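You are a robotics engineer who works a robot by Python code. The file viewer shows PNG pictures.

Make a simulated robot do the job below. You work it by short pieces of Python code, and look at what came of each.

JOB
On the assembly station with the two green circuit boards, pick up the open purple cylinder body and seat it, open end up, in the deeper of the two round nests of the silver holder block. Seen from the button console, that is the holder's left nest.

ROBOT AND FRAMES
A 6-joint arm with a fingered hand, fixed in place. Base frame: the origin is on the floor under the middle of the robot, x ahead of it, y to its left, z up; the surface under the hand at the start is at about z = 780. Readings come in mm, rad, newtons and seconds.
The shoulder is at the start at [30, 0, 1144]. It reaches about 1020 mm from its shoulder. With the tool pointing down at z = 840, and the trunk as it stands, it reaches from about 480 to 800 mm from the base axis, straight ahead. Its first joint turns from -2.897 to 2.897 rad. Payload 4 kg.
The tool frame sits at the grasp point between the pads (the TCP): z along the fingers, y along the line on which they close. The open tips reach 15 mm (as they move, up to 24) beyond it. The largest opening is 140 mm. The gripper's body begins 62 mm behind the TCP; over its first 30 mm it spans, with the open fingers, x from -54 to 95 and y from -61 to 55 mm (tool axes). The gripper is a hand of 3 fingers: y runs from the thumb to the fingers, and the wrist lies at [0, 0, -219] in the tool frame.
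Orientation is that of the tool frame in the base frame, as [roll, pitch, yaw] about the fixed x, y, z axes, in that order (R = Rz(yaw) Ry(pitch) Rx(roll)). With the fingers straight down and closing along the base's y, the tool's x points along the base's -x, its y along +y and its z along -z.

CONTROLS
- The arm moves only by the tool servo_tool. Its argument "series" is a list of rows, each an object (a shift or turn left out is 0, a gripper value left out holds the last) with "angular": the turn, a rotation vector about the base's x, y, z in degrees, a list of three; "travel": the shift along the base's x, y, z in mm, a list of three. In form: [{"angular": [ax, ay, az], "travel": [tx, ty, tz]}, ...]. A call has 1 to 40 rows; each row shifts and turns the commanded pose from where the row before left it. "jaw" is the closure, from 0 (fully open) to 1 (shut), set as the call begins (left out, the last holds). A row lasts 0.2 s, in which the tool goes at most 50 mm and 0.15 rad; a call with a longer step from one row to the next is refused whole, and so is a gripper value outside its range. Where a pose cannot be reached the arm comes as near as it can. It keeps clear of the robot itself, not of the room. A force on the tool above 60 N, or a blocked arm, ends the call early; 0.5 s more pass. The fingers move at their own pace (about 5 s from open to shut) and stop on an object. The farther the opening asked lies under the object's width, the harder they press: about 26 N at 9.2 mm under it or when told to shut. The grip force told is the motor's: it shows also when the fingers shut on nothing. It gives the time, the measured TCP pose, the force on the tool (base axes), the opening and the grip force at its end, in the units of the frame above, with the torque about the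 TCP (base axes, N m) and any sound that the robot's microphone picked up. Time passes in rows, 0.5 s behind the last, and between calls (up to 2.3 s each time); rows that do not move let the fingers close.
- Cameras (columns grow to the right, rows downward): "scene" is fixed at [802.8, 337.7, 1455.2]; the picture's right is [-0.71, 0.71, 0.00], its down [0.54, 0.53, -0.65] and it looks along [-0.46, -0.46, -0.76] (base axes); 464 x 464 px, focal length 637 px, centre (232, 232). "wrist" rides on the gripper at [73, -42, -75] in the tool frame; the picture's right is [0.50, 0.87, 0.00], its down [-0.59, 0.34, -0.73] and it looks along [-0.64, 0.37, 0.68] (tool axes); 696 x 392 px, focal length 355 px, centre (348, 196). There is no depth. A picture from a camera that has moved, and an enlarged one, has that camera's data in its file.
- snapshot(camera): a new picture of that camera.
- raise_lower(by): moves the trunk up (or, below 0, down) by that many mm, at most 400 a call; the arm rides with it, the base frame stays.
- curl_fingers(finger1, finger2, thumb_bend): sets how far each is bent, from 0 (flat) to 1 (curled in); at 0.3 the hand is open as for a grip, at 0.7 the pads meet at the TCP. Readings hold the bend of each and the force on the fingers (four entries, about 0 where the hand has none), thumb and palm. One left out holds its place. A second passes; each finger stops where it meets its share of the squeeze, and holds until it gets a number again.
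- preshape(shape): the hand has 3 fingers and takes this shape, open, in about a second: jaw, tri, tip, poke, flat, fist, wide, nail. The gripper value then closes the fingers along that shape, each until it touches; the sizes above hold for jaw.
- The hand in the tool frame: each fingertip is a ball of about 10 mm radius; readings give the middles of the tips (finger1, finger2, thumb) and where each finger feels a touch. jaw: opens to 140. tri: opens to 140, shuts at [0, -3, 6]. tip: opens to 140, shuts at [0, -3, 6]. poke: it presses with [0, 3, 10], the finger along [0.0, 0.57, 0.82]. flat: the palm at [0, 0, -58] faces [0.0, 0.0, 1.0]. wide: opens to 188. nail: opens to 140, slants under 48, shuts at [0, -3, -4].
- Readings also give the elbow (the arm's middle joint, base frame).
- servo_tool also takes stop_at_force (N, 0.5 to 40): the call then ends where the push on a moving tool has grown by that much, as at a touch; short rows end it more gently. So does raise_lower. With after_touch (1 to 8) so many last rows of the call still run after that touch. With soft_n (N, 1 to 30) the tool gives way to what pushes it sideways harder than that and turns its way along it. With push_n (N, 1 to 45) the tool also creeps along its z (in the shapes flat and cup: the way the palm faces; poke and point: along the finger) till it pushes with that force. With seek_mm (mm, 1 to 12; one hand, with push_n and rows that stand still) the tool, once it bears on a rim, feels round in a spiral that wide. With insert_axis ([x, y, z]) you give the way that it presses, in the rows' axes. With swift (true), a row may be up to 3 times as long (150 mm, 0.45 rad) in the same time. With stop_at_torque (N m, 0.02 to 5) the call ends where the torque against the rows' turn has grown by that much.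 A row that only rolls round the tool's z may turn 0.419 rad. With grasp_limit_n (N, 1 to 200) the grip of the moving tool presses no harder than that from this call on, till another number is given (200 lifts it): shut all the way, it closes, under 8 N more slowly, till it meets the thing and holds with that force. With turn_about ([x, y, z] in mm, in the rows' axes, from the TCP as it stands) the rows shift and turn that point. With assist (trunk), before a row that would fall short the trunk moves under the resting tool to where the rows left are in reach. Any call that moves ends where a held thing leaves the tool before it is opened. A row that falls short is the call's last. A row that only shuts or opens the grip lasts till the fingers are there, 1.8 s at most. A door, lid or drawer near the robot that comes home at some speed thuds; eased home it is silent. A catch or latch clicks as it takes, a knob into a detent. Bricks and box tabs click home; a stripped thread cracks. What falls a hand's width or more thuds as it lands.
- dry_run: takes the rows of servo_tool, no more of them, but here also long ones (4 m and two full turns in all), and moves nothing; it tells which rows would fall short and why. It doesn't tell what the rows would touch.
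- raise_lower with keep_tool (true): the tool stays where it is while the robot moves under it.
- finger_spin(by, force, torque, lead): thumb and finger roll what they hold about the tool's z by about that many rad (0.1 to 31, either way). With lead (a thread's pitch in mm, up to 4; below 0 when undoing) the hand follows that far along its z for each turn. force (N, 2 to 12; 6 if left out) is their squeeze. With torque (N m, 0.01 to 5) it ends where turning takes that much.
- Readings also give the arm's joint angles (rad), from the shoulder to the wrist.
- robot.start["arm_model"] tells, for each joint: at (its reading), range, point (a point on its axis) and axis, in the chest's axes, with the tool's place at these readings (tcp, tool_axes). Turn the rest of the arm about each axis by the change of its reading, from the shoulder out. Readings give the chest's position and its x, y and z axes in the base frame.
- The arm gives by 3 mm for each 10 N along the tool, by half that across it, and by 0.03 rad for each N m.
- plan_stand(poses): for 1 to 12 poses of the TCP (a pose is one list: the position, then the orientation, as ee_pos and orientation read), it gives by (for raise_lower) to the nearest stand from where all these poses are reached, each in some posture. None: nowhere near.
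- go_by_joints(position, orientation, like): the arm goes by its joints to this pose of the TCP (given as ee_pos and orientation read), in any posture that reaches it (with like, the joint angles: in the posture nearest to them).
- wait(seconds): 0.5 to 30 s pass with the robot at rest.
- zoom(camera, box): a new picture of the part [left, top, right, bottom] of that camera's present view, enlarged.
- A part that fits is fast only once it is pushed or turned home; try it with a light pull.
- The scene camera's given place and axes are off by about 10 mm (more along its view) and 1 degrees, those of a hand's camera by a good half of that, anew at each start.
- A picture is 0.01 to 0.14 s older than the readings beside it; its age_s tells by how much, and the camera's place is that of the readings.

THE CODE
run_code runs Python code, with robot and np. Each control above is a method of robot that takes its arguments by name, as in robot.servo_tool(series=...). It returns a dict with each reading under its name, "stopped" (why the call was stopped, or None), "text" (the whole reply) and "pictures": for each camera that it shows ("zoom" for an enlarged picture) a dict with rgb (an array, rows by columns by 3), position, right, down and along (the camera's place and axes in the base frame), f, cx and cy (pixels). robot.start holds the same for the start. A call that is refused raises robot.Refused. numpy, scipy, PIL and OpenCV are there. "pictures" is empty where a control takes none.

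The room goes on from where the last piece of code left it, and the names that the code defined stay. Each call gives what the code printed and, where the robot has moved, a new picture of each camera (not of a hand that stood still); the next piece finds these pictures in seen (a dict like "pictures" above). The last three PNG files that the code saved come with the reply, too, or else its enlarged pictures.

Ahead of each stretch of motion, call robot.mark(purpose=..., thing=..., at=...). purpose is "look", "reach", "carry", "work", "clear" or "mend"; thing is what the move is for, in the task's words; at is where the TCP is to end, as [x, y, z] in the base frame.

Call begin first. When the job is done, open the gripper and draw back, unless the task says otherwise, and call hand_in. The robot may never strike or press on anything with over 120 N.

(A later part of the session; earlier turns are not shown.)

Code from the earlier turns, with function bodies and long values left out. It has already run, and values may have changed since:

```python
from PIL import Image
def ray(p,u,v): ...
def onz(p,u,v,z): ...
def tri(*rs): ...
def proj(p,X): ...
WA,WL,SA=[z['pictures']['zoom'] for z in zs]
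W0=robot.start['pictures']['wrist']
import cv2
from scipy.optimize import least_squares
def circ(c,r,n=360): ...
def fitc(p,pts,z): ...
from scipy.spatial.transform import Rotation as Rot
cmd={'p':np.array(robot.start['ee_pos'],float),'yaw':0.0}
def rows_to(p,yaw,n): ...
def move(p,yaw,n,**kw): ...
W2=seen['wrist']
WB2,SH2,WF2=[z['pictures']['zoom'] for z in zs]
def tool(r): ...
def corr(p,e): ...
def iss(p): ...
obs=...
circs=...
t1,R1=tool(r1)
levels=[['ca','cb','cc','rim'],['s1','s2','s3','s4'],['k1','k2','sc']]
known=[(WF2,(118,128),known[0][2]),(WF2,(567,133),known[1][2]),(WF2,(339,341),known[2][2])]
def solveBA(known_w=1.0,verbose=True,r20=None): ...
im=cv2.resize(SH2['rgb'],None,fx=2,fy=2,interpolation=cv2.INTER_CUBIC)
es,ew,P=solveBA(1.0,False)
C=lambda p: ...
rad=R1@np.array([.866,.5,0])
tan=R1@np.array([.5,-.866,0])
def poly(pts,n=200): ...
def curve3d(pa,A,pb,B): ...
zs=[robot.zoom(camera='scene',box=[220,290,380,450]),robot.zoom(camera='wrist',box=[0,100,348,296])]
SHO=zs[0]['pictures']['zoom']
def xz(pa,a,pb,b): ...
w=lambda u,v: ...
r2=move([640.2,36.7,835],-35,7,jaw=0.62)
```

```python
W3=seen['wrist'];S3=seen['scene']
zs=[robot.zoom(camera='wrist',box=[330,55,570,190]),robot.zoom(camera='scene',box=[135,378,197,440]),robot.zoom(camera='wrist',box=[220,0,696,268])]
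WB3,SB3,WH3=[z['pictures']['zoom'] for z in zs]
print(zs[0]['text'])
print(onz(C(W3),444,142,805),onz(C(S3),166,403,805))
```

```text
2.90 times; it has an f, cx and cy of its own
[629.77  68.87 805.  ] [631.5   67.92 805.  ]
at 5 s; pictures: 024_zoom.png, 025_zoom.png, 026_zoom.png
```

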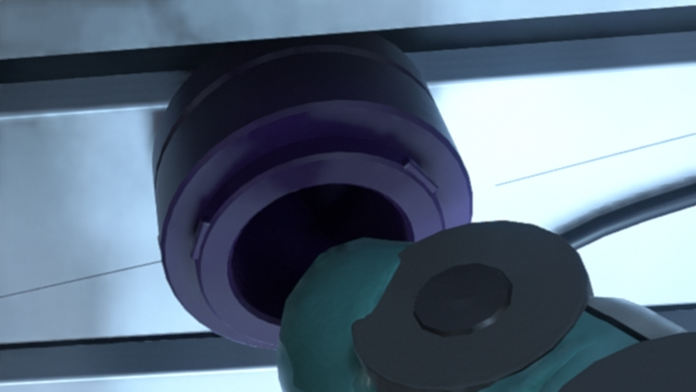

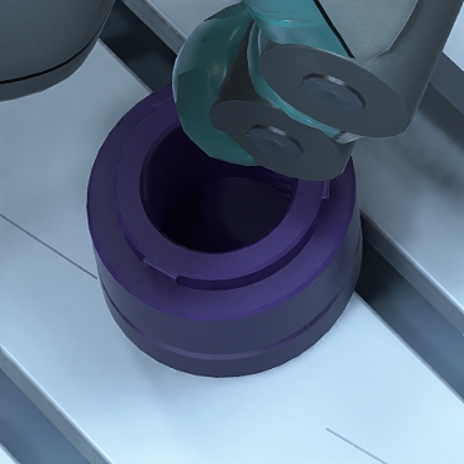

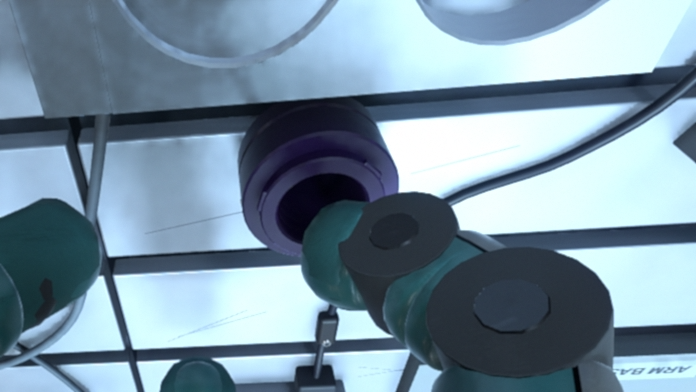

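```python
t2,R2=tool(r2)
obs['cb'].append((WH3,45,118));obs['ca'].append((WH3,653,72));obs['con'].append((WH3,326,344));obs['sc'].append((WH3,168,340))
obs['k2'].append((WH3,109,257))
circs['rim'].append((WH3,[(420,8),(440,30),(465,41),(495,44),(530,39),(570,24),(600,6)]))
circs['sh2']=[(SB3,[(87,205),(100,150),(130,112),(104,265),(150,305),(222,321),(290,304),(335,265),(356,200)]),(WB3,[(161,245),(172,190),(220,138),(320,100),(400,112),(450,150),(472,200),(185,305),(230,338)])]
circs['in2']=[(SB3,[(144,190),(155,150),(165,230),(220,252),(270,233),(294,195)]),(WB3,[(232,265),(250,220),(290,192),(330,184),(380,195),(408,225),(250,303)])]
es,ew,P=solveBA(1.0,True,r20=20)
for k in ('sh2','in2'):
    for p,pts in circs[k]: print(k,fitc(C(p),pts,P['shoulder' if k=='sh2' else 'inner'][2]))
rad=R2@np.array([.866,.5,0]);tan=R2@np.array([.5,-.866,0])
def fp(p,uv,w):
    o,d=ray(C(p),*uv);X=o+d*((w-(o-t2)@tan)/(d@tan));return np.array([(X-t2)@rad,t2[2]-X[2]])
for w_ in (10,11,12): print(w_,fp(WB3,(463,299),w_),fp(SB3,(275,143),-w_))
for uv in [(590,280),(490,221),(440,388),(560,350),(560,238)]: print(fp(WB3,uv,11))
def overlay(p,cs,fn,lines=()):
    im=cv2.resize(p['rgb'],None,fx=2,fy=2,interpolation=cv2.INTER_CUBIC)
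    for c in cs:
        for u in proj(C(p),circ(c[:3],c[3],90)): cv2.circle(im,(int(2*u[0]),int(2*u[1])),1,(255,255,0),-1)
    for a,b in lines:
        for u in proj(C(p),np.linspace(a,b,80)): cv2.circle(im,(int(2*u[0]),int(2*u[1])),1,(255,0,0),-1)
    Image.fromarray(im).save(fn)
overlay(WH3,[P['sh2'],P['in2'],P['rim']],'a.png',[(P['ca'],P['cb'])])
overlay(SB3,[P['sh2'],P['in2'],[*P['sh2'][:2],780,20]],'b.png')
```

```text
cost 81.53749768697551 es [ 1.17  3.28 -9.26] [-0.15  0.52  1.38] ew [-0.24 -4.6  -5.46] [ 0.93 -1.23  0.69] [1.   0.89 2.04]
pin [563.94  17.27 817.69]
sh [569.13  47.38 809.04]
ca [599.22 124.99 812.15]
cb [596.59   8.7  811.74]
cc [541.13 126.48 812.1 ]
nh [559.14  93.76 799.07]
s1 [751.02  34.79 792.82]
s2 [752.34  84.81 792.94]
s3 [801.08  33.67 792.77]
s4 [802.13  83.51 792.89]
con [710.72  78.1  787.96]
blk [774.91 -45.78 826.07]
k1 [623.15   3.35 778.83]
k2 [666.39   2.56 778.54]
sc [713.13  20.02 778.97]
inner [639.39  37.4  803.79  11.05]
shoulder [639.4   37.38 799.87  19.96]
rim [569.96  96.3  811.72  21.49]
sh2 [632.99  67.83 798.86  19.97]
in2 [632.8   67.98 803.55  11.2 ]
[1.35 0.79 1.59 0.09 1.35 0.79 1.6  0.05 1.56 0.97 1.62 0.13 1.42 0.82
 1.59 0.13 1.42 0.82 1.61 0.16]
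pin [-0.79  0.19]; pin [ 0.61 -0.21]; sh [-0.14  0.04]; sh [ 0.12 -0.04]; ca [0.68 0.86]; ca [ 0.4  -0.43]; ca [-0.31 -0.03]; cb [-0.55 -1.13]; cb [0.81 0.42]; cb [0.05 0.1 ]; cc [-1.58  2.05]; cc [ 1.   -1.56]; nh [ 0.48 -0.17]; nh [-0.43  0.13]; s1 [-0.41 -0.21]; s1 [0.49 0.83]; s2 [ 0.64 -0.3 ]; s2 [-1.44 -0.34]; s3 [-0.95 -0.12]; s3 [1.37 1.36]; s4 [ 0.03 -0.58]; s4 [-0.32  0.66]; con [ 0.63 -2.71]; con [-0.45  3.9 ]; con [-0.64  0.59]; blk [0.37 0.75]; blk [-0.13 -1.61]; k1 [-0.07 -0.17]; k1 [-0.15  0.37]; k2 [ 1.14 -0.69]; k2 [ 0.48 -0.91]; k2 [-0.17  0.78]; k2 [-0.78  1.1 ]; sc [-2.81  0.93]; sc [-1.34 -0.92]; sc [ 9.72 -1.31]; 
 inner [-0.62  0.22  0.47  0.88  0.98 -0.63  1.43 -0.8 ]
 inner [-0.46  0.48  0.43  0.21  0.16  0.01  0.34 -0.22]
 inner [ 0.18 -0.69 -0.51 -0.17 -0.56 -0.53 -0.71  0.36]
 shoulder [-0.46 -0.34  0.72  0.19 -2.36  2.88  1.98 -0.98]
 shoulder [-0.37 -0.3   0.17 -0.49  0.42 -1.52 -0.5  -1.82]
 shoulder [ 0.07 -0.7  -0.95  0.23 -1.26 -1.04 -0.57  0.59]
 rim [ 0.88 -0.02  0.08  0.49  1.02 -0.38  0.48  0.55]
 rim [ 0.27 -0.26  0.83  0.66 -0.87 -1.44]
 rim [-0.2  -0.09 -0.48 -0.84 -0.7  -0.18  0.04]
 sh2 [ 0.6   0.9   0.39  0.27 -0.76 -0.63  0.82  1.2  -0.5 ]
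 sh2 [-0.82  0.56  0.28  0.03 -0.78 -0.87  0.72 -1.28 -0.21]
 in2 [ 0.91  0.63 -0.35  0.07  0.06 -0.52]
 in2 [-0.54  0.04  0.28 -0.07 -0.13  0.51 -0.9 ]
 known [-0.43  0.53]
 known [-0.08 -0.45]
 known [ 0.31 -0.29]
sh2 (array([633.12,  68.15,  20.1 ]), np.float64(0.38984465437211213))
sh2 (array([632.1 ,  67.62,  19.65]), np.float64(0.3841602069327301))
in2 (array([632.87,  67.9 ,  11.27]), np.float64(0.23873366339516977))
in2 (array([632.43,  68.03,  11.07]), np.float64(0.1517906805549334))
10 [47.23 -2.97] [44.83  6.12]
11 [47.23 -3.98] [45.43  3.82]
12 [47.23 -4.99] [46.03  1.51]
[56.78 -7.37]
[51.91  4.26]
[ 42.93 -12.89]
[ 52.45 -13.46]
[56.32 -1.35]
at 5 s; pictures: a.png, b.png
```

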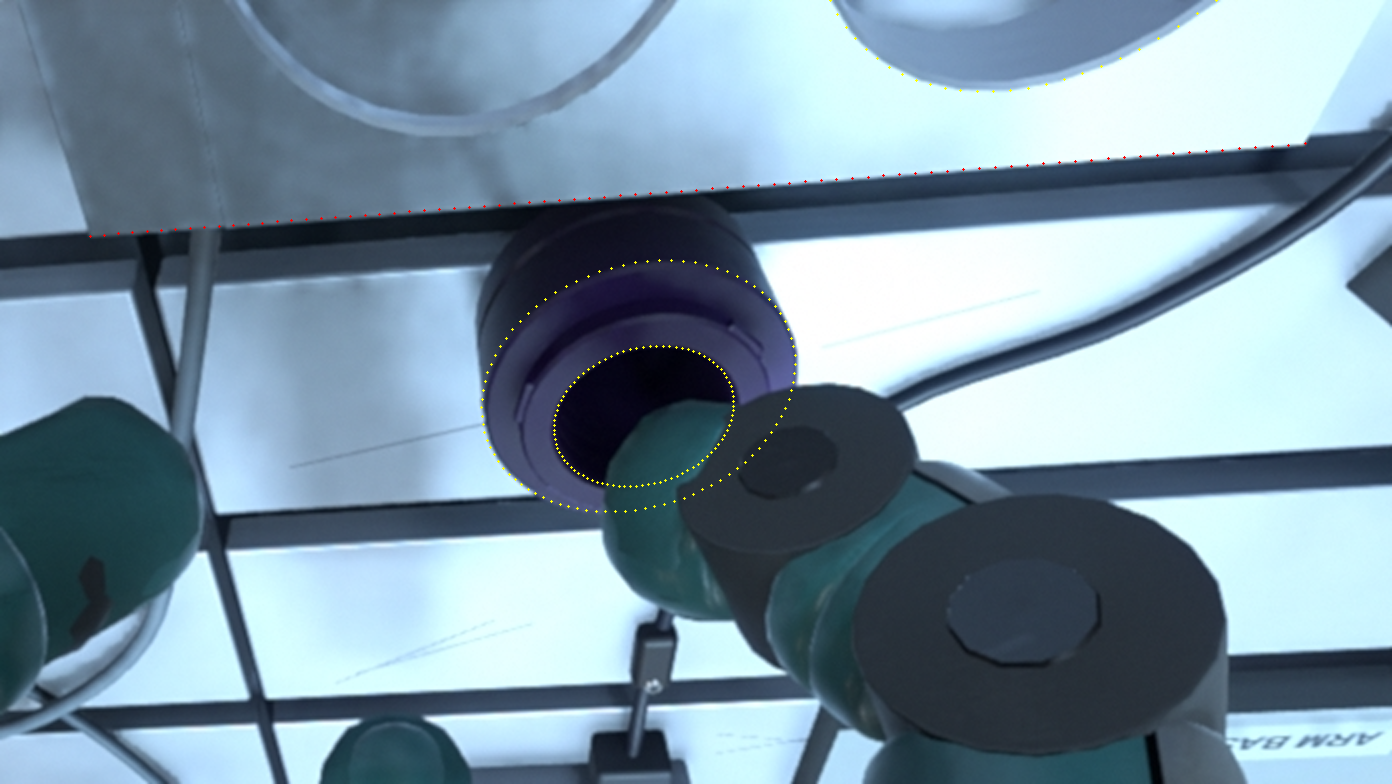

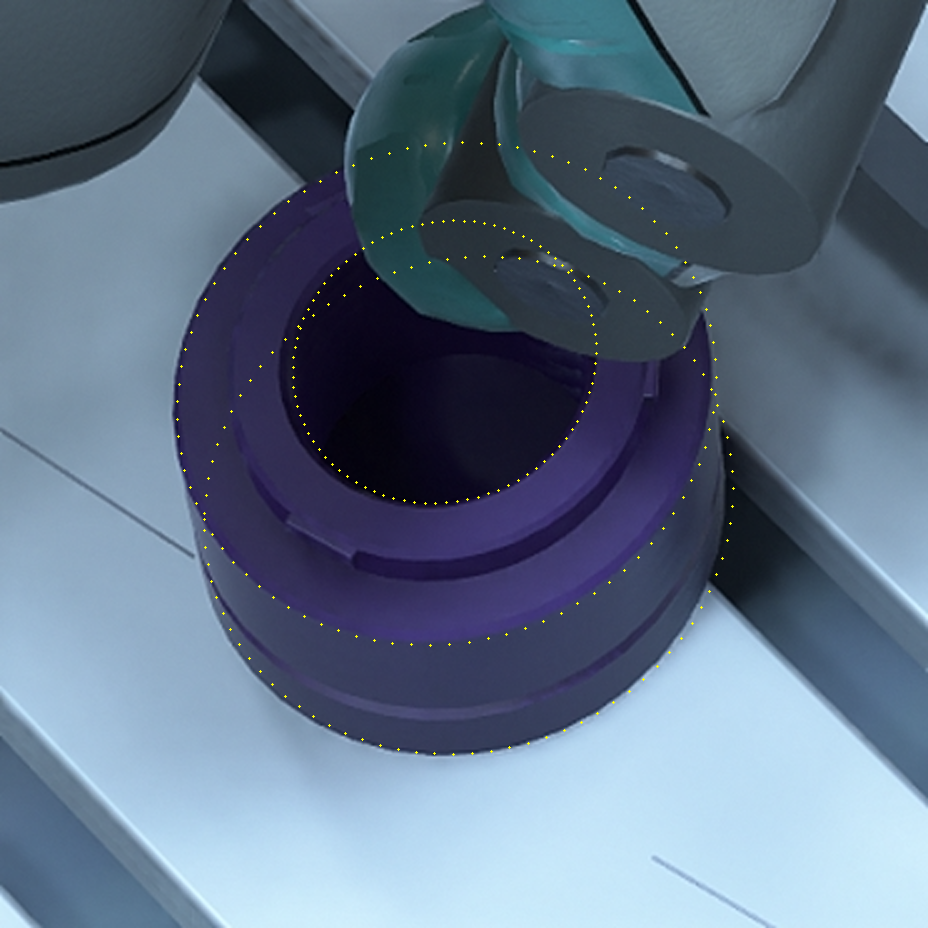

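```python
obs.pop('sc');
# finger silhouettes: points on the outline of the tip balls
tip=lambda t,R,r,k:t+R@np.array([[.866*r,.5*r,5.3],[-.866*r,.5*r,5.3],[0,-r,5.3]][k])
sil=[(SB3,[(173,85),(180,122),(205,152),(240,165),(182,48)],tip(t2,R2,36.9,0)),
     (SH2,[(313,195),(318,215),(333,227),(318,175)],tip(t1,R1,40.1,0)),
     (SH2,[(172,240),(165,220),(150,210),(167,260)],tip(t1,R1,40.1,1)),
     (WF2,[(187,135),(175,92),(150,68),(178,170)],tip(t1,R1,40.1,2)),
     (WF2,[(498,145),(507,103),(535,72),(510,183),(545,209)],tip(t1,R1,40.1,0)),
     (WF2,[(288,342),(300,309),(339,292),(375,307),(390,342)],tip(t1,R1,40.1,1)),
     (WH3,[(302,262),(310,225),(330,205),(315,292),(345,308)],tip(t2,R2,36.9,0)),
     (WH3,[(100,255),(92,222),(70,205),(92,283)],tip(t2,R2,36.9,2))]
def pid(p):
    return None if iss(p) else tuple(np.round(p['position']/5).astype(int))
def solveBA2(verbose=False):
    names=list(obs);cn=list(circs)
    allp=[p for k in obs for p,_,_ in obs[k]]+[p for k in circs for p,_ in circs[k]]
    pos=[]
    for p in allp:
        if not iss(p) and all(np.linalg.norm(p['position']-q)>3 for q in pos): pos.append(p['position'])
    idx=lambda p:int(np.argmin([np.linalg.norm(p['position']-q) for q in pos]))
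    x0=[es,ew]+[P[k] if k in P else tri(*[ray(C(p),u,v) for p,u,v in obs[k]])[0] for k in names]
    for k in cn:
        p,pts=circs[k][0];c=fitc(C(p),pts,810)[0];x0.append(P[k] if k in P else [c[0],c[1],810,c[2]])
    x0+= [np.zeros(6*len(pos)),[11]]
    x0=np.concatenate(x0);o=12+3*len(names);o2=o+4*len(cn)
    def unpack(x):
        P={k:x[12+3*i:15+3*i] for i,k in enumerate(names)};P.update({k:x[o+4*i:o+4*i+4] for i,k in enumerate(cn)});return P
    def res(x,show=False):
        es,ew=x[:6],x[6:12];out=[es/np.array([8,8,14,.014,.014,.014]),ew/np.array([5,5,9,.008,.008,.008])]
        pe=x[o2:-1].reshape(-1,6);out.append((pe/np.array([.4,.4,.4,.0015,.0015,.0015])).ravel())
        cache={}
        def C(p):
            if id(p) not in cache: cache[id(p)]=corr(p,es if iss(p) else ew+pe[idx(p)])
            return cache[id(p)]
        P=unpack(x)
        for k in names:
            for p,u,v in obs[k]:
                out.append((proj(C(p),P[k])-[u,v])/p['f']/(0.0007 if iss(p) else 0.0018))
                if show: print(k,out[-1],end='; ')
        for k in cn:
            c=P[k]
            for p,pts in circs[k]:
                q=C(p);Q=np.array([onz(q,u,v,c[2])[:2] for u,v in pts])
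                out.append((np.linalg.norm(Q-c[:2],axis=1)-c[3])/0.4)
        for p,pts,X in sil:
            q=corr(p,es if iss(p) else ew)
            out.append(np.array([np.linalg.norm(np.cross(X-q['position'],ray(q,*uv)[1]))-x[-1] for uv in pts])/1.0)
            if show: print('\n sil',out[-1],end='')
        for L in levels:
            z=np.array([P[k][2] for k in L]);out.append((z-z.mean())/0.3)
        out.append((P['inner'][:2]-P['shoulder'][:2])/0.1);out.append((P['in2'][:2]-P['sh2'][:2])/0.1)
        return np.concatenate(out)
    r=least_squares(res,x0,loss='soft_l1',f_scale=1.5,x_scale='jac');x=r.x
    sd=np.sqrt(np.diag(np.linalg.inv(r.jac.T@r.jac)))
    Pn=unpack(x)
    print('cost',r.cost,'es',x[:3],np.degrees(x[3:6]),'ew',x[6:9],np.degrees(x[9:12]),sd[6:9],'tip r',x[-1])
    for k in Pn: print(k,Pn[k])
    print(sd[o:o2])
    if verbose: res(x,True);print()
    return x[:6],x[6:12],Pn
levels=[['ca','cb','cc','rim'],['s1','s2','s3','s4'],['k1','k2'],['shoulder','sh2'],['inner','in2']]
es,ew,P=solveBA2(True)
for w_ in (10,11,12,13): print(w_,fp(WB3,(463,299),w_),fp(SB3,(275,143),-w_))
```

```text
cost 47.27726833534875 es [ 0.22  0.61 -4.07] [-0.11  0.24  0.08] ew [-2.27 -5.06 -6.16] [ 0.72 -0.59 -0.33] [0.54 0.55 1.12] tip r 10.858574171036867
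pin [563.34  14.68 818.92]
sh [567.91  44.66 810.41]
ca [596.47 122.   813.66]
cb [596.43   7.16 813.35]
cc [538.08 122.34 813.62]
nh [557.    90.43 800.61]
s1 [750.5   36.46 793.14]
s2 [750.6   86.48 793.2 ]
s3 [800.81  36.4  793.1 ]
s4 [800.68  86.3  793.17]
con [708.16  78.21 789.77]
blk [775.73 -43.5  827.01]
k1 [622.6    2.41 780.2 ]
k2 [665.94   2.35 780.08]
inner [638.12  36.54 805.01  11.  ]
shoulder [638.13  36.52 801.07  19.74]
rim [567.85  93.16 813.32  21.42]
sh2 [631.19  66.53 800.76  19.82]
in2 [631.17  66.55 805.01  11.06]
[0.55 0.46 0.83 0.1  0.55 0.46 0.85 0.12 0.71 0.67 0.87 0.14 0.53 0.48
 0.85 0.15 0.53 0.48 0.85 0.15]
pin [-0.22  0.05]; pin [ 0.22 -0.07]; sh [ 0.14 -0.04]; sh [-0.15  0.05]; ca [0.11 0.67]; ca [-0.49 -0.29]; ca [-0.07 -0.2 ]; cb [-0.49 -0.98]; cb [0.56 1.37]; cb [ 0.   -0.11]; cc [-1.27  1.61]; cc [ 1.01 -1.7 ]; nh [ 0.42 -0.14]; nh [-0.46  0.13]; s1 [-0.16  0.02]; s1 [0.24 0.17]; s2 [0.66 0.03]; s2 [-1.28 -0.9 ]; s3 [-0.6   0.11]; s3 [0.96 0.55]; s4 [ 0.2  -0.12]; s4 [-0.37 -0.08]; con [-0.23 -1.17]; con [-0.18  2.89]; con [0.03 0.19]; blk [0.33 0.7 ]; blk [-0.11 -1.74]; k1 [-0.05 -0.28]; k1 [-0.28  0.42]; k2 [0.58 0.16]; k2 [-0.59 -1.04]; k2 [0.07 0.63]; k2 [-0.05 -0.38]; 
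 sil [0.11 0.35 0.51 0.55 0.12]
 sil [-0.86 -0.27  0.32 -0.09]
 sil [-0.37  0.09  0.42 -0.26]
 sil [-0.73 -0.62 -0.24 -0.18]
 sil [ 0.02 -0.38 -0.16  1.    1.58]
 sil [ 0.34 -0.3  -1.06 -0.68  0.12]
 sil [-0.94  0.27  1.41 -0.95 -0.63]
 sil [ 0.1   1.24  1.34 -0.23]
10 [46.86 -1.39] [45.49 -0.81]
11 [46.85 -2.4 ] [46.08 -3.12]
12 [46.84 -3.41] [46.68 -5.44]
13 [46.83 -4.43] [47.27 -7.75]
at 5 s; pictures: none, as the robot has not moved
```

```python
robot.mark(purpose='reach',thing='open purple cylinder body',at=[636.5,66.5,803.5])
r3=move([637.0,67.6,826],-30,6)
t3,R3=tool(r3)
z=robot.zoom(camera='wrist',box=[220,40,490,192]);WB4=z['pictures']['zoom']
overlay(WB4,[P['sh2'],P['in2'],P['rim']],'a.png',[(P['ca'],P['cb'])])
```

```text
clock: 6.4
ee_pos: [637.7, 66.8, 825.0]
orientation: [-3.137, -0.001, 2.614]
force: [0.0, -0.4, -0.1]
wrist_torque: [0.02, 0.0, 0.01]
gripper_width: 53.7
grasp_force: 0.1
shape: jaw
bend: [0.55, 0.55, 0.55]
finger forces: [0.0, 0.1, 0.0, 0.0, 0.0, 0.1]
fingertips: [[32.0, 18.3, 5.3], [-31.9, 18.5, 5.0], [0.0, -37.0, 4.6]]
joint angles: [-0.108, 1.068, 0.0, 2.532, -0.002, 1.573, -0.935]
elbow: [344.7, 34.0, 1319.8]
joints allow a turn about the tool's z of: [3.84, -1.92]
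trunk travel left (down, up): [-143.0, 447.0]
chest position: [0.5, -0.5, 1143.6]
chest axes: [[1.0, 0.0, -0.0003], [0.0, 1.0, -0.0001], [0.0003, 0.0001, 1.0]]
at 6 s; pictures: scene, wrist, a.png
```

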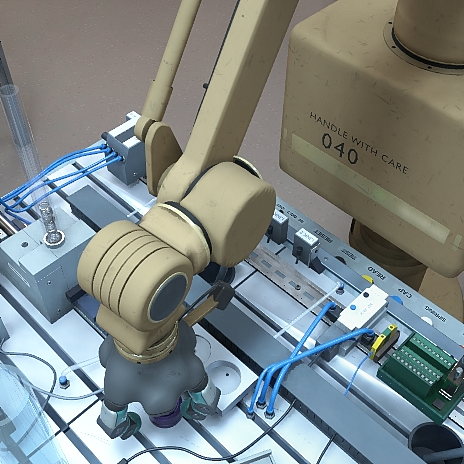

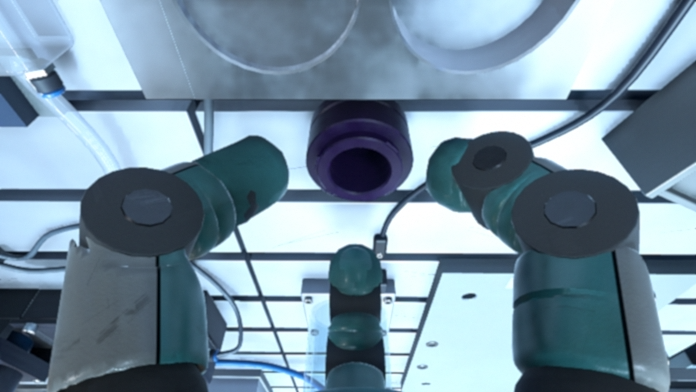

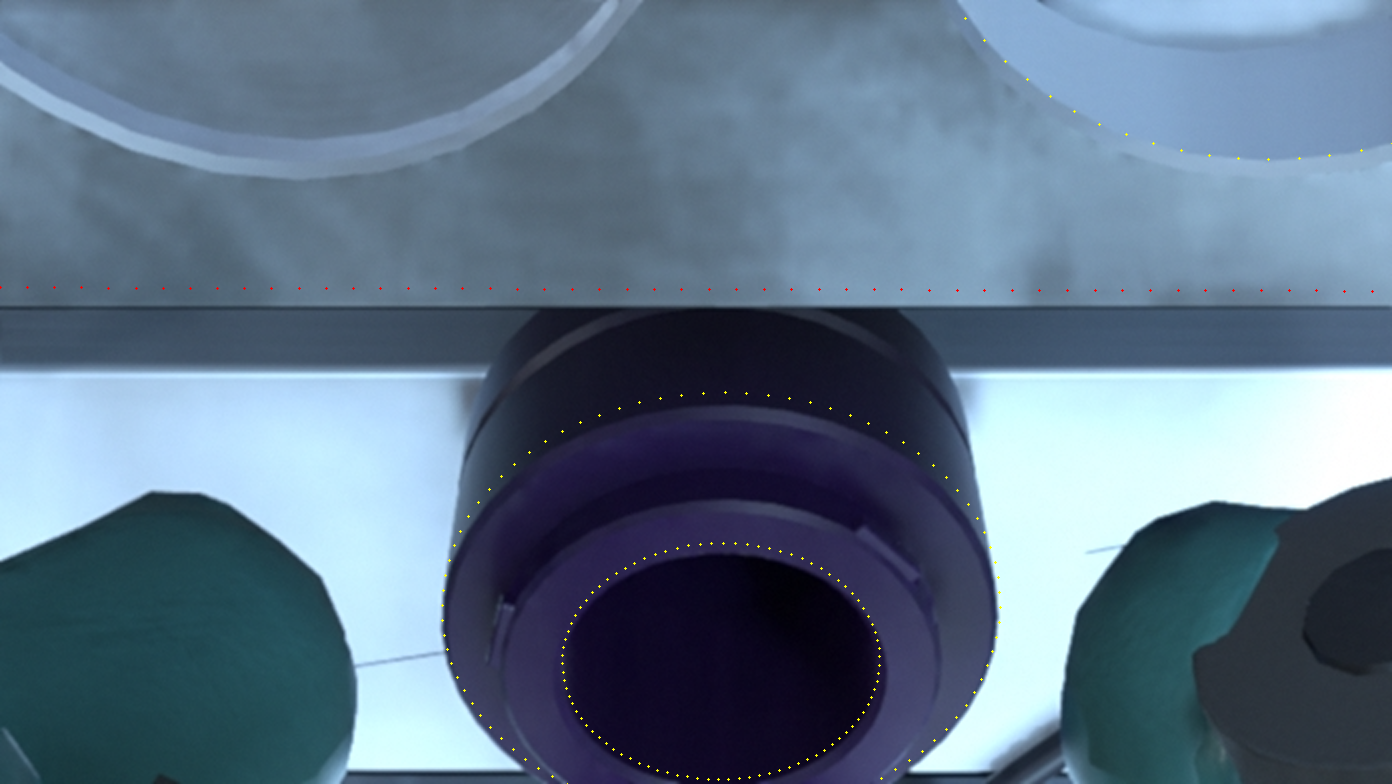

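```python
W4=seen['wrist']
r4=move([637.0,67.4,804.0],-30,5,stop_at_force=5)
if r4['stopped'] is None and max(r4['finger forces'])<1 and r4['ee_pos'][2]<804.6:
    r5=robot.servo_tool(series=[{}]*2,jaw=1.0,grasp_limit_n=14)
    print(r5['text'])
```

```text
clock: 7.9
ee_pos: [636.8, 66.8, 802.6]
orientation: [-3.137, -0.001, 2.614]
force: [0.5, -0.6, -1.3]
wrist_torque: [-0.03, 0.04, 0.0]
gripper_width: 53.7
grasp_force: 0.0
shape: jaw
bend: [0.55, 0.55, 0.55]
finger forces: [0.0, 0.1, 0.0, 0.1, 0.0, 0.1]
fingertips: [[32.0, 18.3, 5.3], [-31.9, 18.5, 5.0], [0.0, -37.0, 4.6]]
joint angles: [-0.112, 1.119, 0.0, 2.566, -0.002, 1.573, -0.932]
elbow: [354.2, 34.1, 1305.1]
joints allow a turn about the tool's z of: [3.84, -1.92]
trunk travel left (down, up): [-143.0, 447.0]
chest position: [0.5, -0.5, 1143.6]
chest axes: [[1.0, 0.0, -0.0004], [0.0, 1.0, -0.0001], [0.0004, 0.0001, 1.0]]
clock: 10.3
ee_pos: [636.8, 66.8, 802.8]
orientation: [-3.137, -0.001, 2.614]
force: [-1.0, -0.6, 0.3]
mean force: [-0.03, 0.13, 0.18]
wrist_torque: [0.0, 0.02, 0.04]
gripper_width: 37.9
grasp_force: 9.9
shape: jaw
bend: [0.58, 0.69, 0.59]
finger forces: [9.1, 6.5, 0.1, 0.0, 8.3, 0.1]
fingertips: [[28.6, 16.1, 5.0], [-18.9, 11.2, 5.5], [-0.1, -28.6, 4.8]]
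touch: [[21.0, 11.9, 5.0], [-11.1, 8.3, 4.7], [3.3, -20.6, 3.7]]
joint angles: [-0.112, 1.119, 0.0, 2.564, -0.002, 1.573, -0.932]
elbow: [354.2, 34.1, 1305.1]
joints allow a turn about the tool's z of: [3.84, -1.92]
trunk travel left (down, up): [-143.0, 447.0]
chest position: [0.5, -0.5, 1143.6]
chest axes: [[1.0, 0.0, -0.0003], [0.0, 1.0, -0.0001], [0.0003, 0.0001, 1.0]]
at 10 s; pictures: scene, wrist
```

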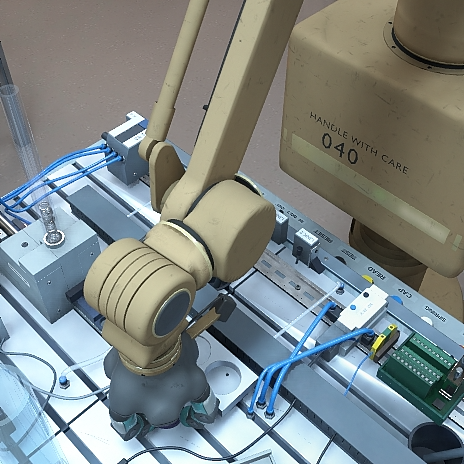

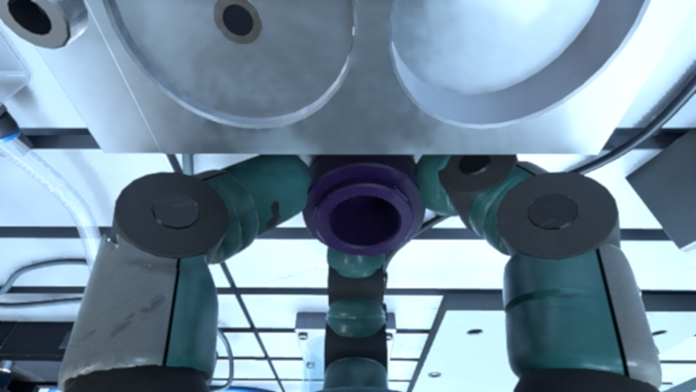

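```python
W5=seen['wrist']
WB5=robot.zoom(camera='wrist',box=[250,140,470,264])['pictures']['zoom']
WN5=robot.zoom(camera='wrist',box=[370,0,670,169])['pictures']['zoom']
def ccentre(r):
    T=np.array(r['fingertips'])[:,:2]
    c=np.linalg.solve(2*(T[1:]-T[0]),(T[1:]**2).sum(1)-(T[0]**2).sum());return c,np.linalg.norm(T[0]-c)
c,rr=ccentre(r5);print(c,rr)
YAW=20
Rg=Rot.from_euler('z',YAW,degrees=True).as_matrix()@np.diag([-1,1,-1])
nest=np.array([568.3,93.2])
goal=nest-(Rg@np.r_[c,0])[:2];print(goal)
def ss(t,a,b):
    s=np.clip((t-a)/(b-a),0,1);return s*s*(3-2*s)
n=16;t=np.arange(n+1)
p0=cmd['p'].copy()
s=ss(t,4,16)
path=np.c_[p0[0]+(goal[0]-p0[0])*s,p0[1]+(goal[1]+0.6-p0[1])*s,p0[2]+(854-p0[2])*ss(t,0,7)-10*ss(t,11,16)]
yaw=cmd['yaw']+(YAW-cmd['yaw'])*s
rows=[{'travel':list(map(float,d)),'angular':[0,0,float(a)]} for d,a in zip(np.diff(path,axis=0),np.diff(yaw))]
d=robot.dry_run(series=rows+[{'travel':[0,0,-18]}]);print(d['text'])
assert 'every row is in reach' in d['text']
robot.mark(purpose='carry',thing='purple cylinder body to the deeper (left) nest of the silver holder block',at=[float(goal[0]),float(goal[1]),829.0])
r6=robot.servo_tool(series=rows);print(r6['text'])
cmd['p']=path[-1].copy();cmd['yaw']=YAW
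t6,R6=tool(r6)
WB6=robot.zoom(camera='wrist',box=[180,70,540,273])['pictures']['zoom']
SB6=robot.zoom(camera='scene',box=[170,310,280,420])['pictures']['zoom']
overlay(WB6,[P['rim']],'a.png',[(P['ca'],P['cb'])])
overlay(SB6,[P['rim']],'b.png')
```

```text
[ 6.38 -1.2 ] 28.158070729946648
[573.89  96.51]
every row is in reach
fingertips at the last pose, as now bent (base frame): [[542.0, 102.0, 820.0], [588.0, 113.0, 820.0], [584.0, 70.0, 820.0]]
clock: 14.0
ee_pos: [573.4, 96.4, 841.9]
orientation: [-3.141, 0.001, -2.794]
force: [-0.5, 0.0, -0.8]
wrist_torque: [0.01, 0.0, -0.01]
gripper_width: 37.7
grasp_force: 9.9
shape: jaw
bend: [0.58, 0.69, 0.59]
finger forces: [11.3, 5.2, 0.0, 0.0, 10.7, 0.1]
fingertips: [[27.6, 15.7, 3.9], [-18.9, 11.2, 5.5], [-0.1, -28.6, 4.8]]
touch: [[20.4, 11.7, 4.1], [-10.9, 6.9, 5.8], [3.0, -21.1, 3.9]]
joint angles: [-0.175, 0.939, 0.0, 2.653, 0.0, 1.569, -1.744]
elbow: [319.8, 52.7, 1357.0]
joints allow a turn about the tool's z of: [4.712, -1.222]
trunk travel left (down, up): [-143.0, 447.0]
chest position: [0.4, -0.5, 1143.6]
chest axes: [[1.0, 0.0, -0.0003], [0.0, 1.0, -0.0001], [0.0003, 0.0001, 1.0]]
at 14 s; pictures: scene, wrist, a.png, b.png
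```

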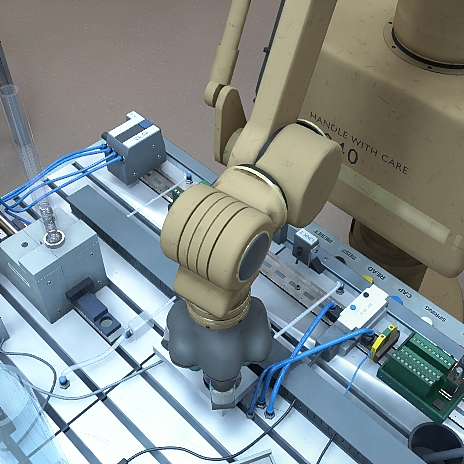

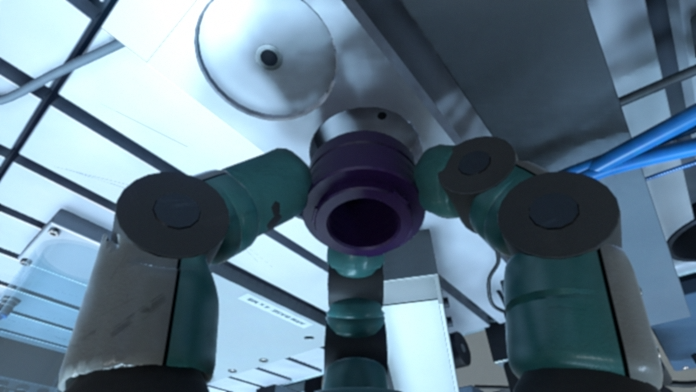

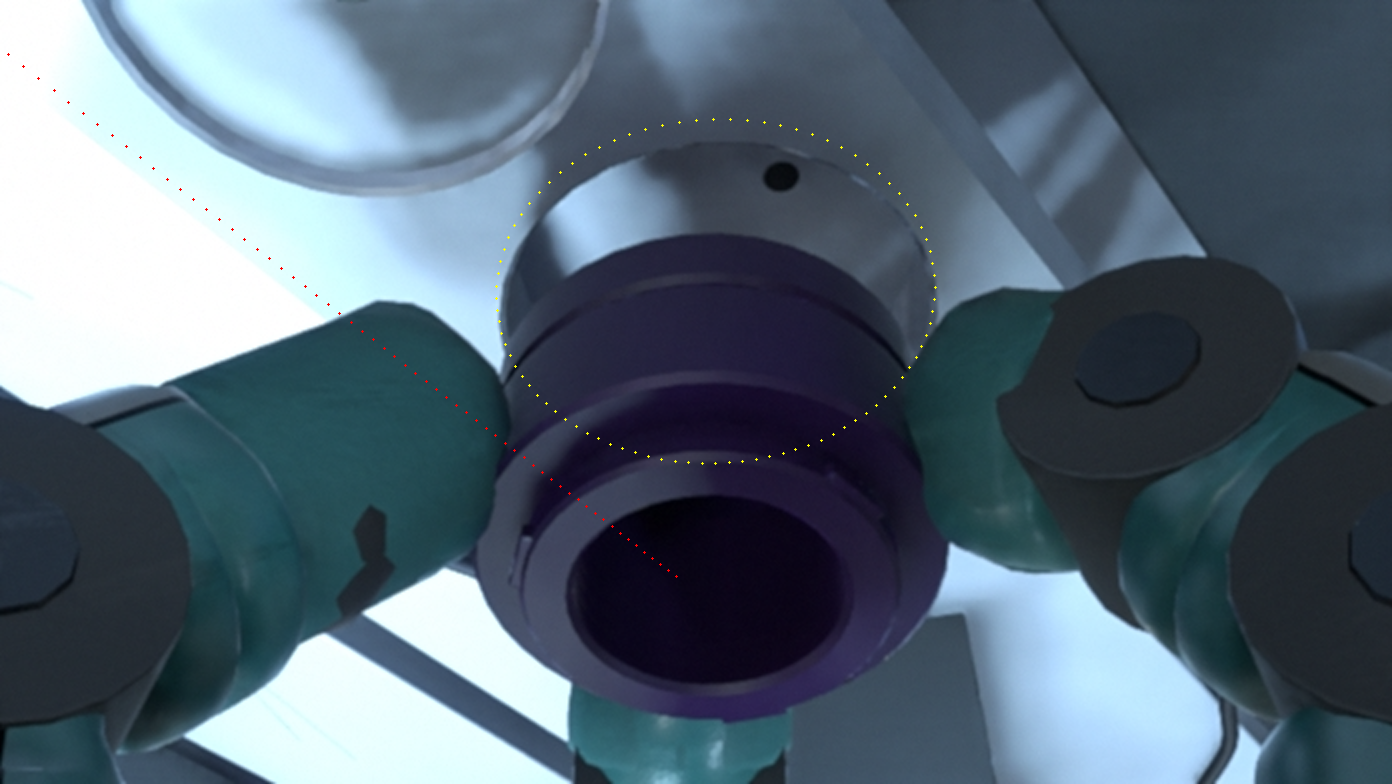

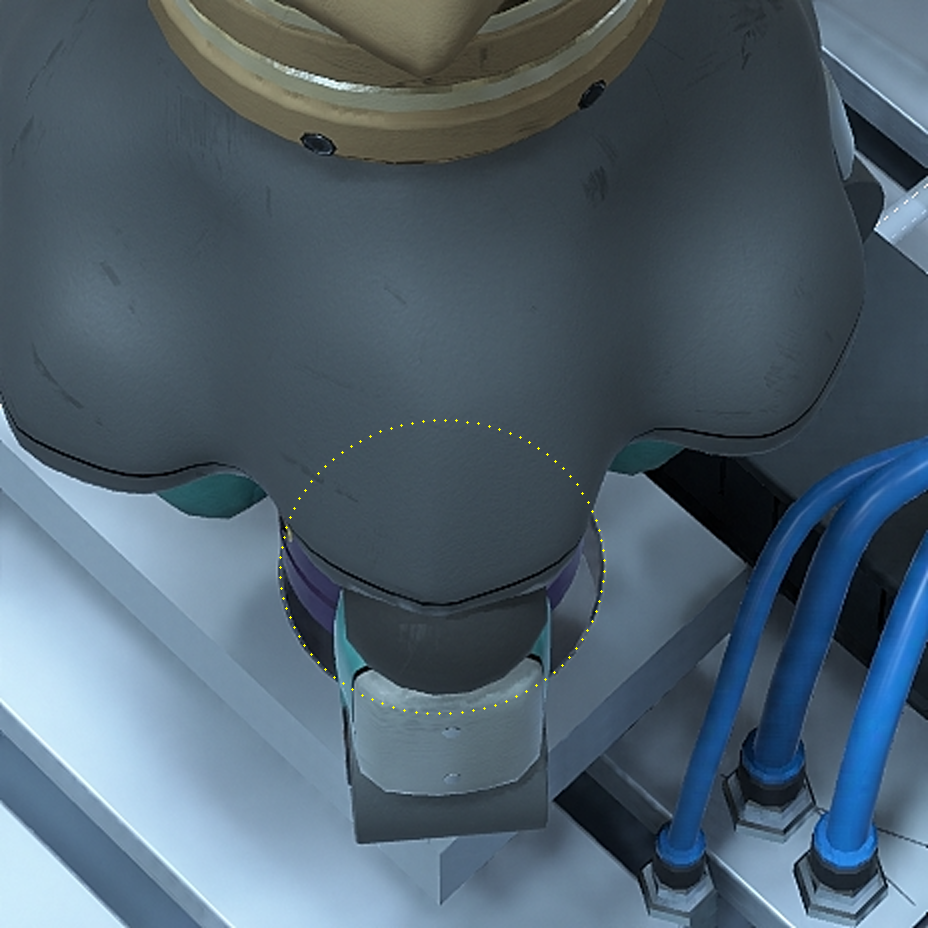

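```python
W6=seen['wrist']
WN6=robot.zoom(camera='wrist',box=[100,0,440,192])['pictures']['zoom']
def big(p,fn,g=1.0):
    im=cv2.resize(p['rgb'],None,fx=2,fy=2,interpolation=cv2.INTER_CUBIC)
    Image.fromarray((255*(im/255.)**g).astype(np.uint8)).save(fn)
WC6=robot.zoom(camera='wrist',box=[220,100,504,260])['pictures']['zoom']
big(WN6,'a.png',1.3);big(WC6,'b.png',0.6);big(W5,'c.png')
```

```text
at 14 s; pictures: a.png, b.png, c.png
```

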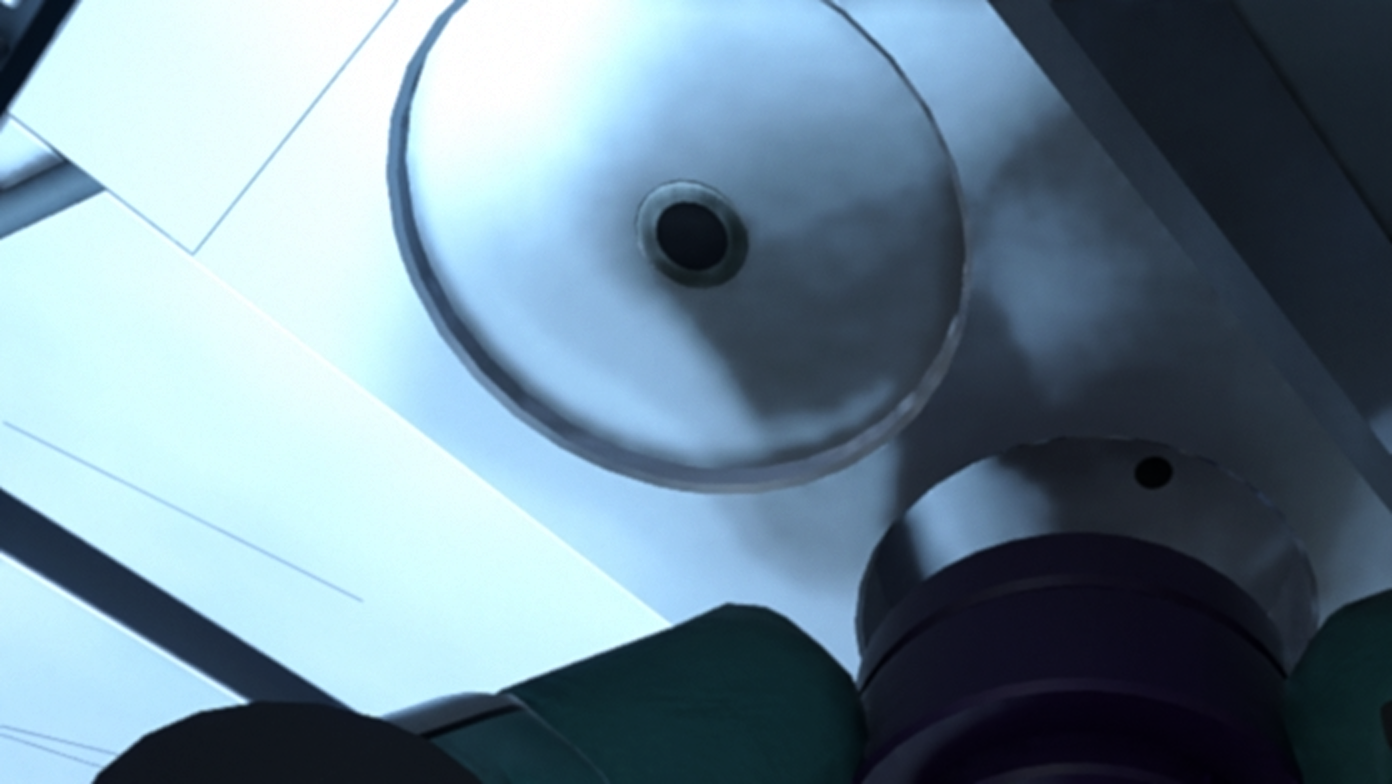

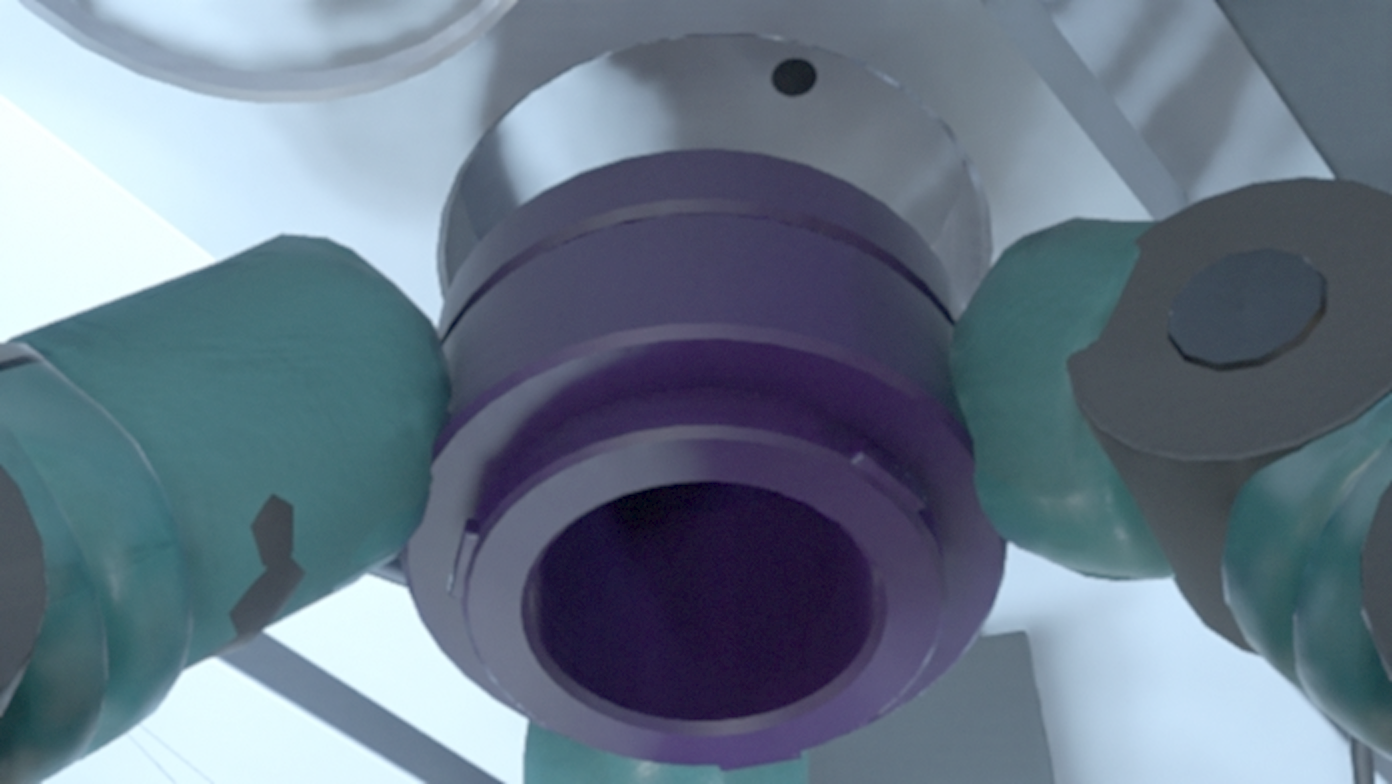

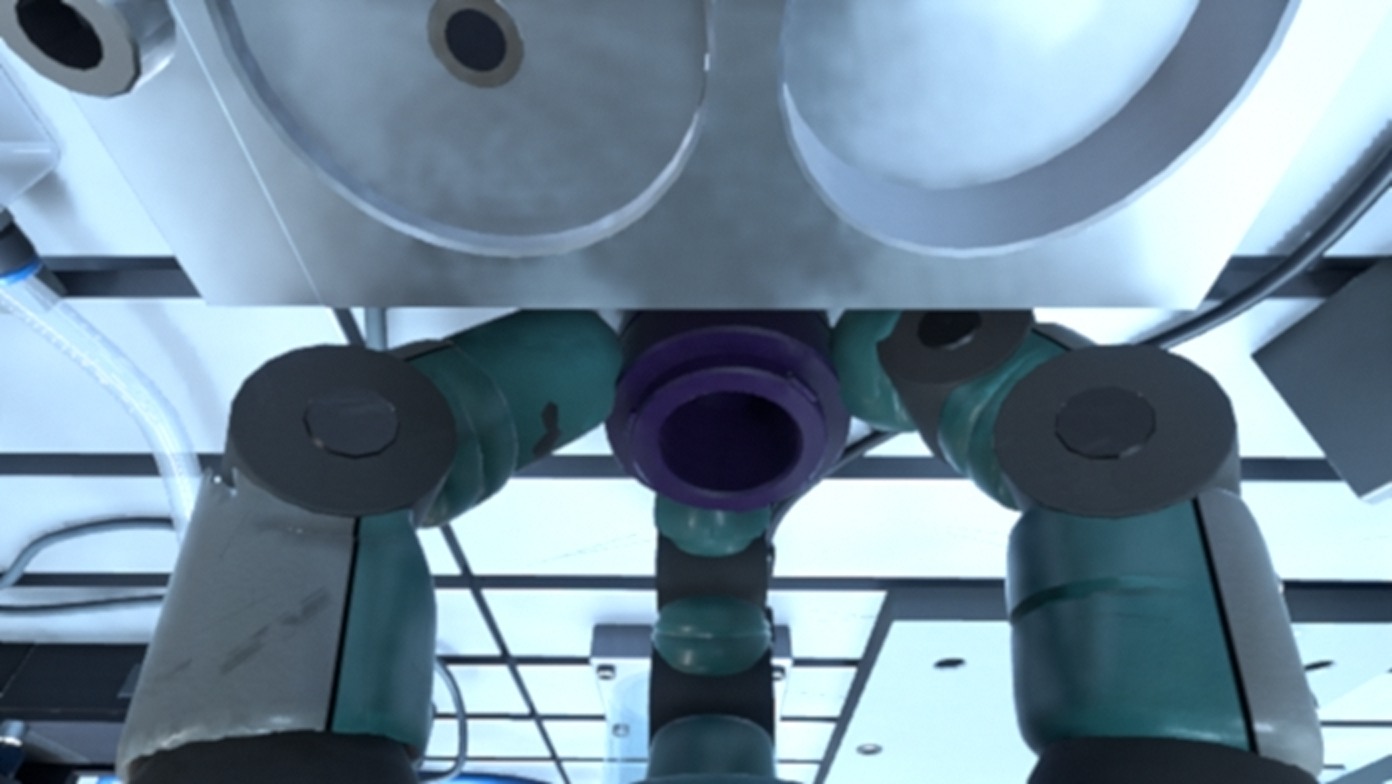

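```python
h=lambda L:[(a/2,b/2) for a,b in L]
obs['sh']+= [(WN6,691.5/2,236/2),(W5,476/2,40/2)]
obs['nh']+= [(WC6,794/2,77/2)]
obs['cb']+= [(WN6,8/2,114/2),(W5,206/2,304/2),(W4,145,98)]
obs['ca']+= [(W5,1198/2,308/2),(W4,568,98.5)]
obs['pin']+=[(W5,59/2,29/2)]
obs['seam']=[(WN6,194/2,254/2),(W5,323/2,305/2)]
circs['rim']+=[(WC6,h([(438,255),(452,185),(500,118),(580,65),(720,33),(830,50),(925,103),(975,175),(991,245)])),
               (W5,h([(779,70),(790,145),(830,208),(890,245),(965,256),(1060,237),(1160,180),(1240,102),(1297,10)]))]
circs['rim2']=[(WN6,h([(388,170),(405,75),(445,12),(410,280),(490,393),(600,466),(730,493),(850,465),(940,385),(972,265),(940,125),(870,35)])),
               (W5,h([(207,10),(260,122),(350,205),(440,246),(520,257),(600,241),(670,185),(708,100),(714,20)]))]
levels[0]=['ca','cb','cc','rim','rim2','seam']
es,ew,P=solveBA2(True)
q=C(WC6)
zr=P['rim'][2]
print('rim in this view',fitc(q,circs['rim'][-2][1],zr),'rim2',fitc(C(WN6),circs['rim2'][0][1],zr))
print('sh',onz(C(WN6),691.5/2,118,P['sh'][2]),'nh',onz(q,397,38.5,P['nh'][2]))
bot=h([(455,282),(490,232),(560,185),(640,156),(705,149),(780,158),(860,190),(915,232),(945,280)])
shl=h([(440,438),(500,382),(600,337),(705,323),(810,337),(900,378),(965,432),(406,570),(425,630),(490,697),(1005,565),(985,622),(920,695)])
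inn=h([(521,605),(545,548),(620,497),(705,481),(790,496),(862,545),(886,605),(860,670),(790,718),(705,734),(615,717),(548,668)])
for nm,pts in (('bot',bot),('shl',shl),('inn',inn)):
    print(nm,[(z,fitc(q,pts,z)) for z in {'bot':(818,819,820,821),'shl':(838,839,840,841),'inn':(843,844,845)}[nm]])
```

```text
cost 58.16386509490249 es [-1.36  1.65 -5.46] [-0.01  0.43  0.24] ew [-1.75 -5.31 -7.14] [ 0.64 -0.74 -0.02] [0.46 0.51 0.78] tip r 10.799360575318614
pin [563.35  15.39 819.85]
sh [567.68  45.23 811.14]
ca [596.61 122.55 814.46]
cb [595.81   7.49 814.29]
cc [538.26 123.09 814.49]
nh [556.99  90.96 801.31]
s1 [750.06  36.03 794.28]
s2 [750.54  86.05 794.35]
s3 [800.42  35.69 794.25]
s4 [800.66  85.6  794.33]
con [708.09  78.04 790.85]
blk [774.95 -44.13 827.9 ]
k1 [622.16   2.75 780.92]
k2 [665.54   2.39 780.82]
seam [595.94  21.15 814.24]
inner [637.9   36.76 805.71  11.01]
shoulder [637.92  36.75 801.78  19.76]
rim [567.89  93.75 814.18  21.4 ]
sh2 [631.13  66.79 801.48  19.85]
in2 [631.11  66.81 805.72  11.08]
rim2 [567.52  45.19 814.41  21.55]
[0.42 0.38 0.7  0.09 0.42 0.38 0.71 0.11 0.49 0.47 0.69 0.11 0.41 0.38
 0.71 0.13 0.42 0.38 0.71 0.14 0.48 0.44 0.73 0.16]
pin [-0.46  0.5 ]; pin [0.08 0.81]; pin [-0.08 -0.16]; sh [0.27 0.02]; sh [-0.11 -0.03]; sh [ 0.08 -0.08]; sh [-0.03  0.09]; ca [0.33 0.68]; ca [-0.36 -0.43]; ca [-0.07 -0.39]; ca [0.19 0.22]; ca [-0.31  0.06]; cb [-0.19 -1.6 ]; cb [0.8  1.18]; cb [-0.4   0.04]; cb [ 0.3  -1.08]; cb [0.3  0.78]; cb [ 0.38 -0.14]; cc [-1.23  1.65]; cc [ 0.96 -1.78]; nh [ 0.36 -0.13]; nh [-0.64 -0.15]; nh [0.05 0.12]; s1 [-0.22  0.  ]; s1 [0.32 0.27]; s2 [0.64 0.  ]; s2 [-1.25 -0.8 ]; s3 [-0.63  0.04]; s3 [0.98 0.7 ]; s4 [ 0.18 -0.22]; s4 [-0.39  0.06]; con [-0.26 -1.13]; con [-0.15  2.97]; con [0.04 0.17]; blk [0.32 0.68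]; blk [-0.11 -1.62]; k1 [-0.12 -0.22]; k1 [-0.14  0.46]; k2 [0.46 0.2 ]; k2 [-0.62 -1.17]; k2 [0.01 0.63]; k2 [ 0.09 -0.45]; seam [0.27 0.09]; seam [-0.24  0.2 ]; 
 sil [0.01 0.21 0.37 0.47 0.1 ]
 sil [-0.89 -0.31  0.33 -0.08]
 sil [-0.31  0.3   0.72 -0.35]
 sil [-0.62 -0.26  0.25 -0.25]
 sil [-0.39 -0.76 -0.32  0.74  1.6 ]
 sil [ 0.51 -0.25 -1.12 -0.69  0.24]
 sil [-1.33  0.01  1.36 -1.16 -0.51]
 sil [ 0.27  1.61  1.81 -0.24]
rim in this view (array([568.4 ,  94.72,  21.5 ]), np.float64(0.12659775162142495)) rim2 (array([568.1 ,  45.96,  21.63]), np.float64(0.1359585585612919))
sh [568.26  45.94 811.14] nh [557.45  91.8  801.31]
bot [(818, (array([573.05,  98.53,  20.33]), np.float64(0.18878526887518632))), (819, (array([572.48,  97.79,  20.13]), np.float64(0.18692258687184093))), (820, (array([571.9 ,  97.06,  19.93]), np.float64(0.18505990478003653))), (821, (array([571.33,  96.32,  19.73]), np.float64(0.18319722272769567)))]
shl [(838, (array([573.94,  99.6 ,  22.48]), np.float64(1.050002534404129))), (839, (array([573.22,  98.67,  22.2 ]), np.float64(1.0370955201607792))), (840, (array([572.5 ,  97.73,  21.92]), np.float64(1.024188505395049))), (841, (array([571.77,  96.8 ,  21.65]), np.float64(1.0112814915122605)))]
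inn [(843, (array([573.89,  99.51,  13.34]), np.float64(0.803110996245632))), (844, (array([573.12,  98.51,  13.17]), np.float64(0.792592368882536))), (845, (array([572.35,  97.52,  12.99]), np.float64(0.7820737414569514)))]
at 14 s; pictures: none, as the robot has not moved
```

```python
def fitbody(q,sets,x0):
    def res(x):
        R=Rot.from_rotvec([x[3],x[4],0]).as_matrix();a=R[:,2];out=[]
        for pts,hh,r in sets:
            c=x[:3]+a*hh
            for uv in pts:
                o,d=ray(q,*uv);X=o+d*((c-o)@a)/(d@a);out.append(np.linalg.norm(X-c)-r)
        return np.array(out)
    r=least_squares(res,x0);a=Rot.from_rotvec([r.x[3],r.x[4],0]).as_matrix()[:,2]
    print('bottom',r.x[:3],'axis',np.round(a*100,1),'tilt',np.degrees(np.arccos(a[2])).round(1),'rms',r.fun.std().round(3),'max',np.abs(r.fun).max().round(2))
    return r.x[:3],a
for ri,rb,hs in [(11.5,19.85,20.5),(11.7,19.85,20.5),(11.6,20,20.5),(11.6,19.5,21),(11.6,20,20)]:
    b6,a6=fitbody(q,[(bot,0,rb),(shl,hs,19.85),(inn,hs+4.5,ri)],[570,95,820,0,0])
fitbody(q,[(shl,20.5,19.85)],[570,95,820,0,0])
fitbody(q,[(inn,25,11.6)],[570,95,820,0,0])
big(WB5,'a.png',0.6)
```

```text
bottom [570.78  95.71 824.13] axis [-6.2 -9.2 99.4] tilt 6.4 rms 0.101 max 0.26
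bottom [570.82  95.77 823.93] axis [-5.9 -8.8 99.4] tilt 6.1 rms 0.128 max 0.25
bottom [571.01  96.01 823.87] axis [-6.4 -9.4 99.3] tilt 6.6 rms 0.118 max 0.21
bottom [570.62  95.53 823.69] axis [-5.7 -8.6 99.5] tilt 5.9 rms 0.115 max 0.25
bottom [570.69  95.6  824.58] axis [-5.9 -8.9 99.4] tilt 6.1 rms 0.1 max 0.24
bottom [570.45  95.41 824.32] axis [-5.4 -9.  99.4] tilt 6.0 rms 0.064 max 0.13
bottom [570.19  95.16 824.33] axis [-4.7 -7.9 99.6] tilt 5.3 rms 0.073 max 0.15
at 14 s; pictures: a.png
```

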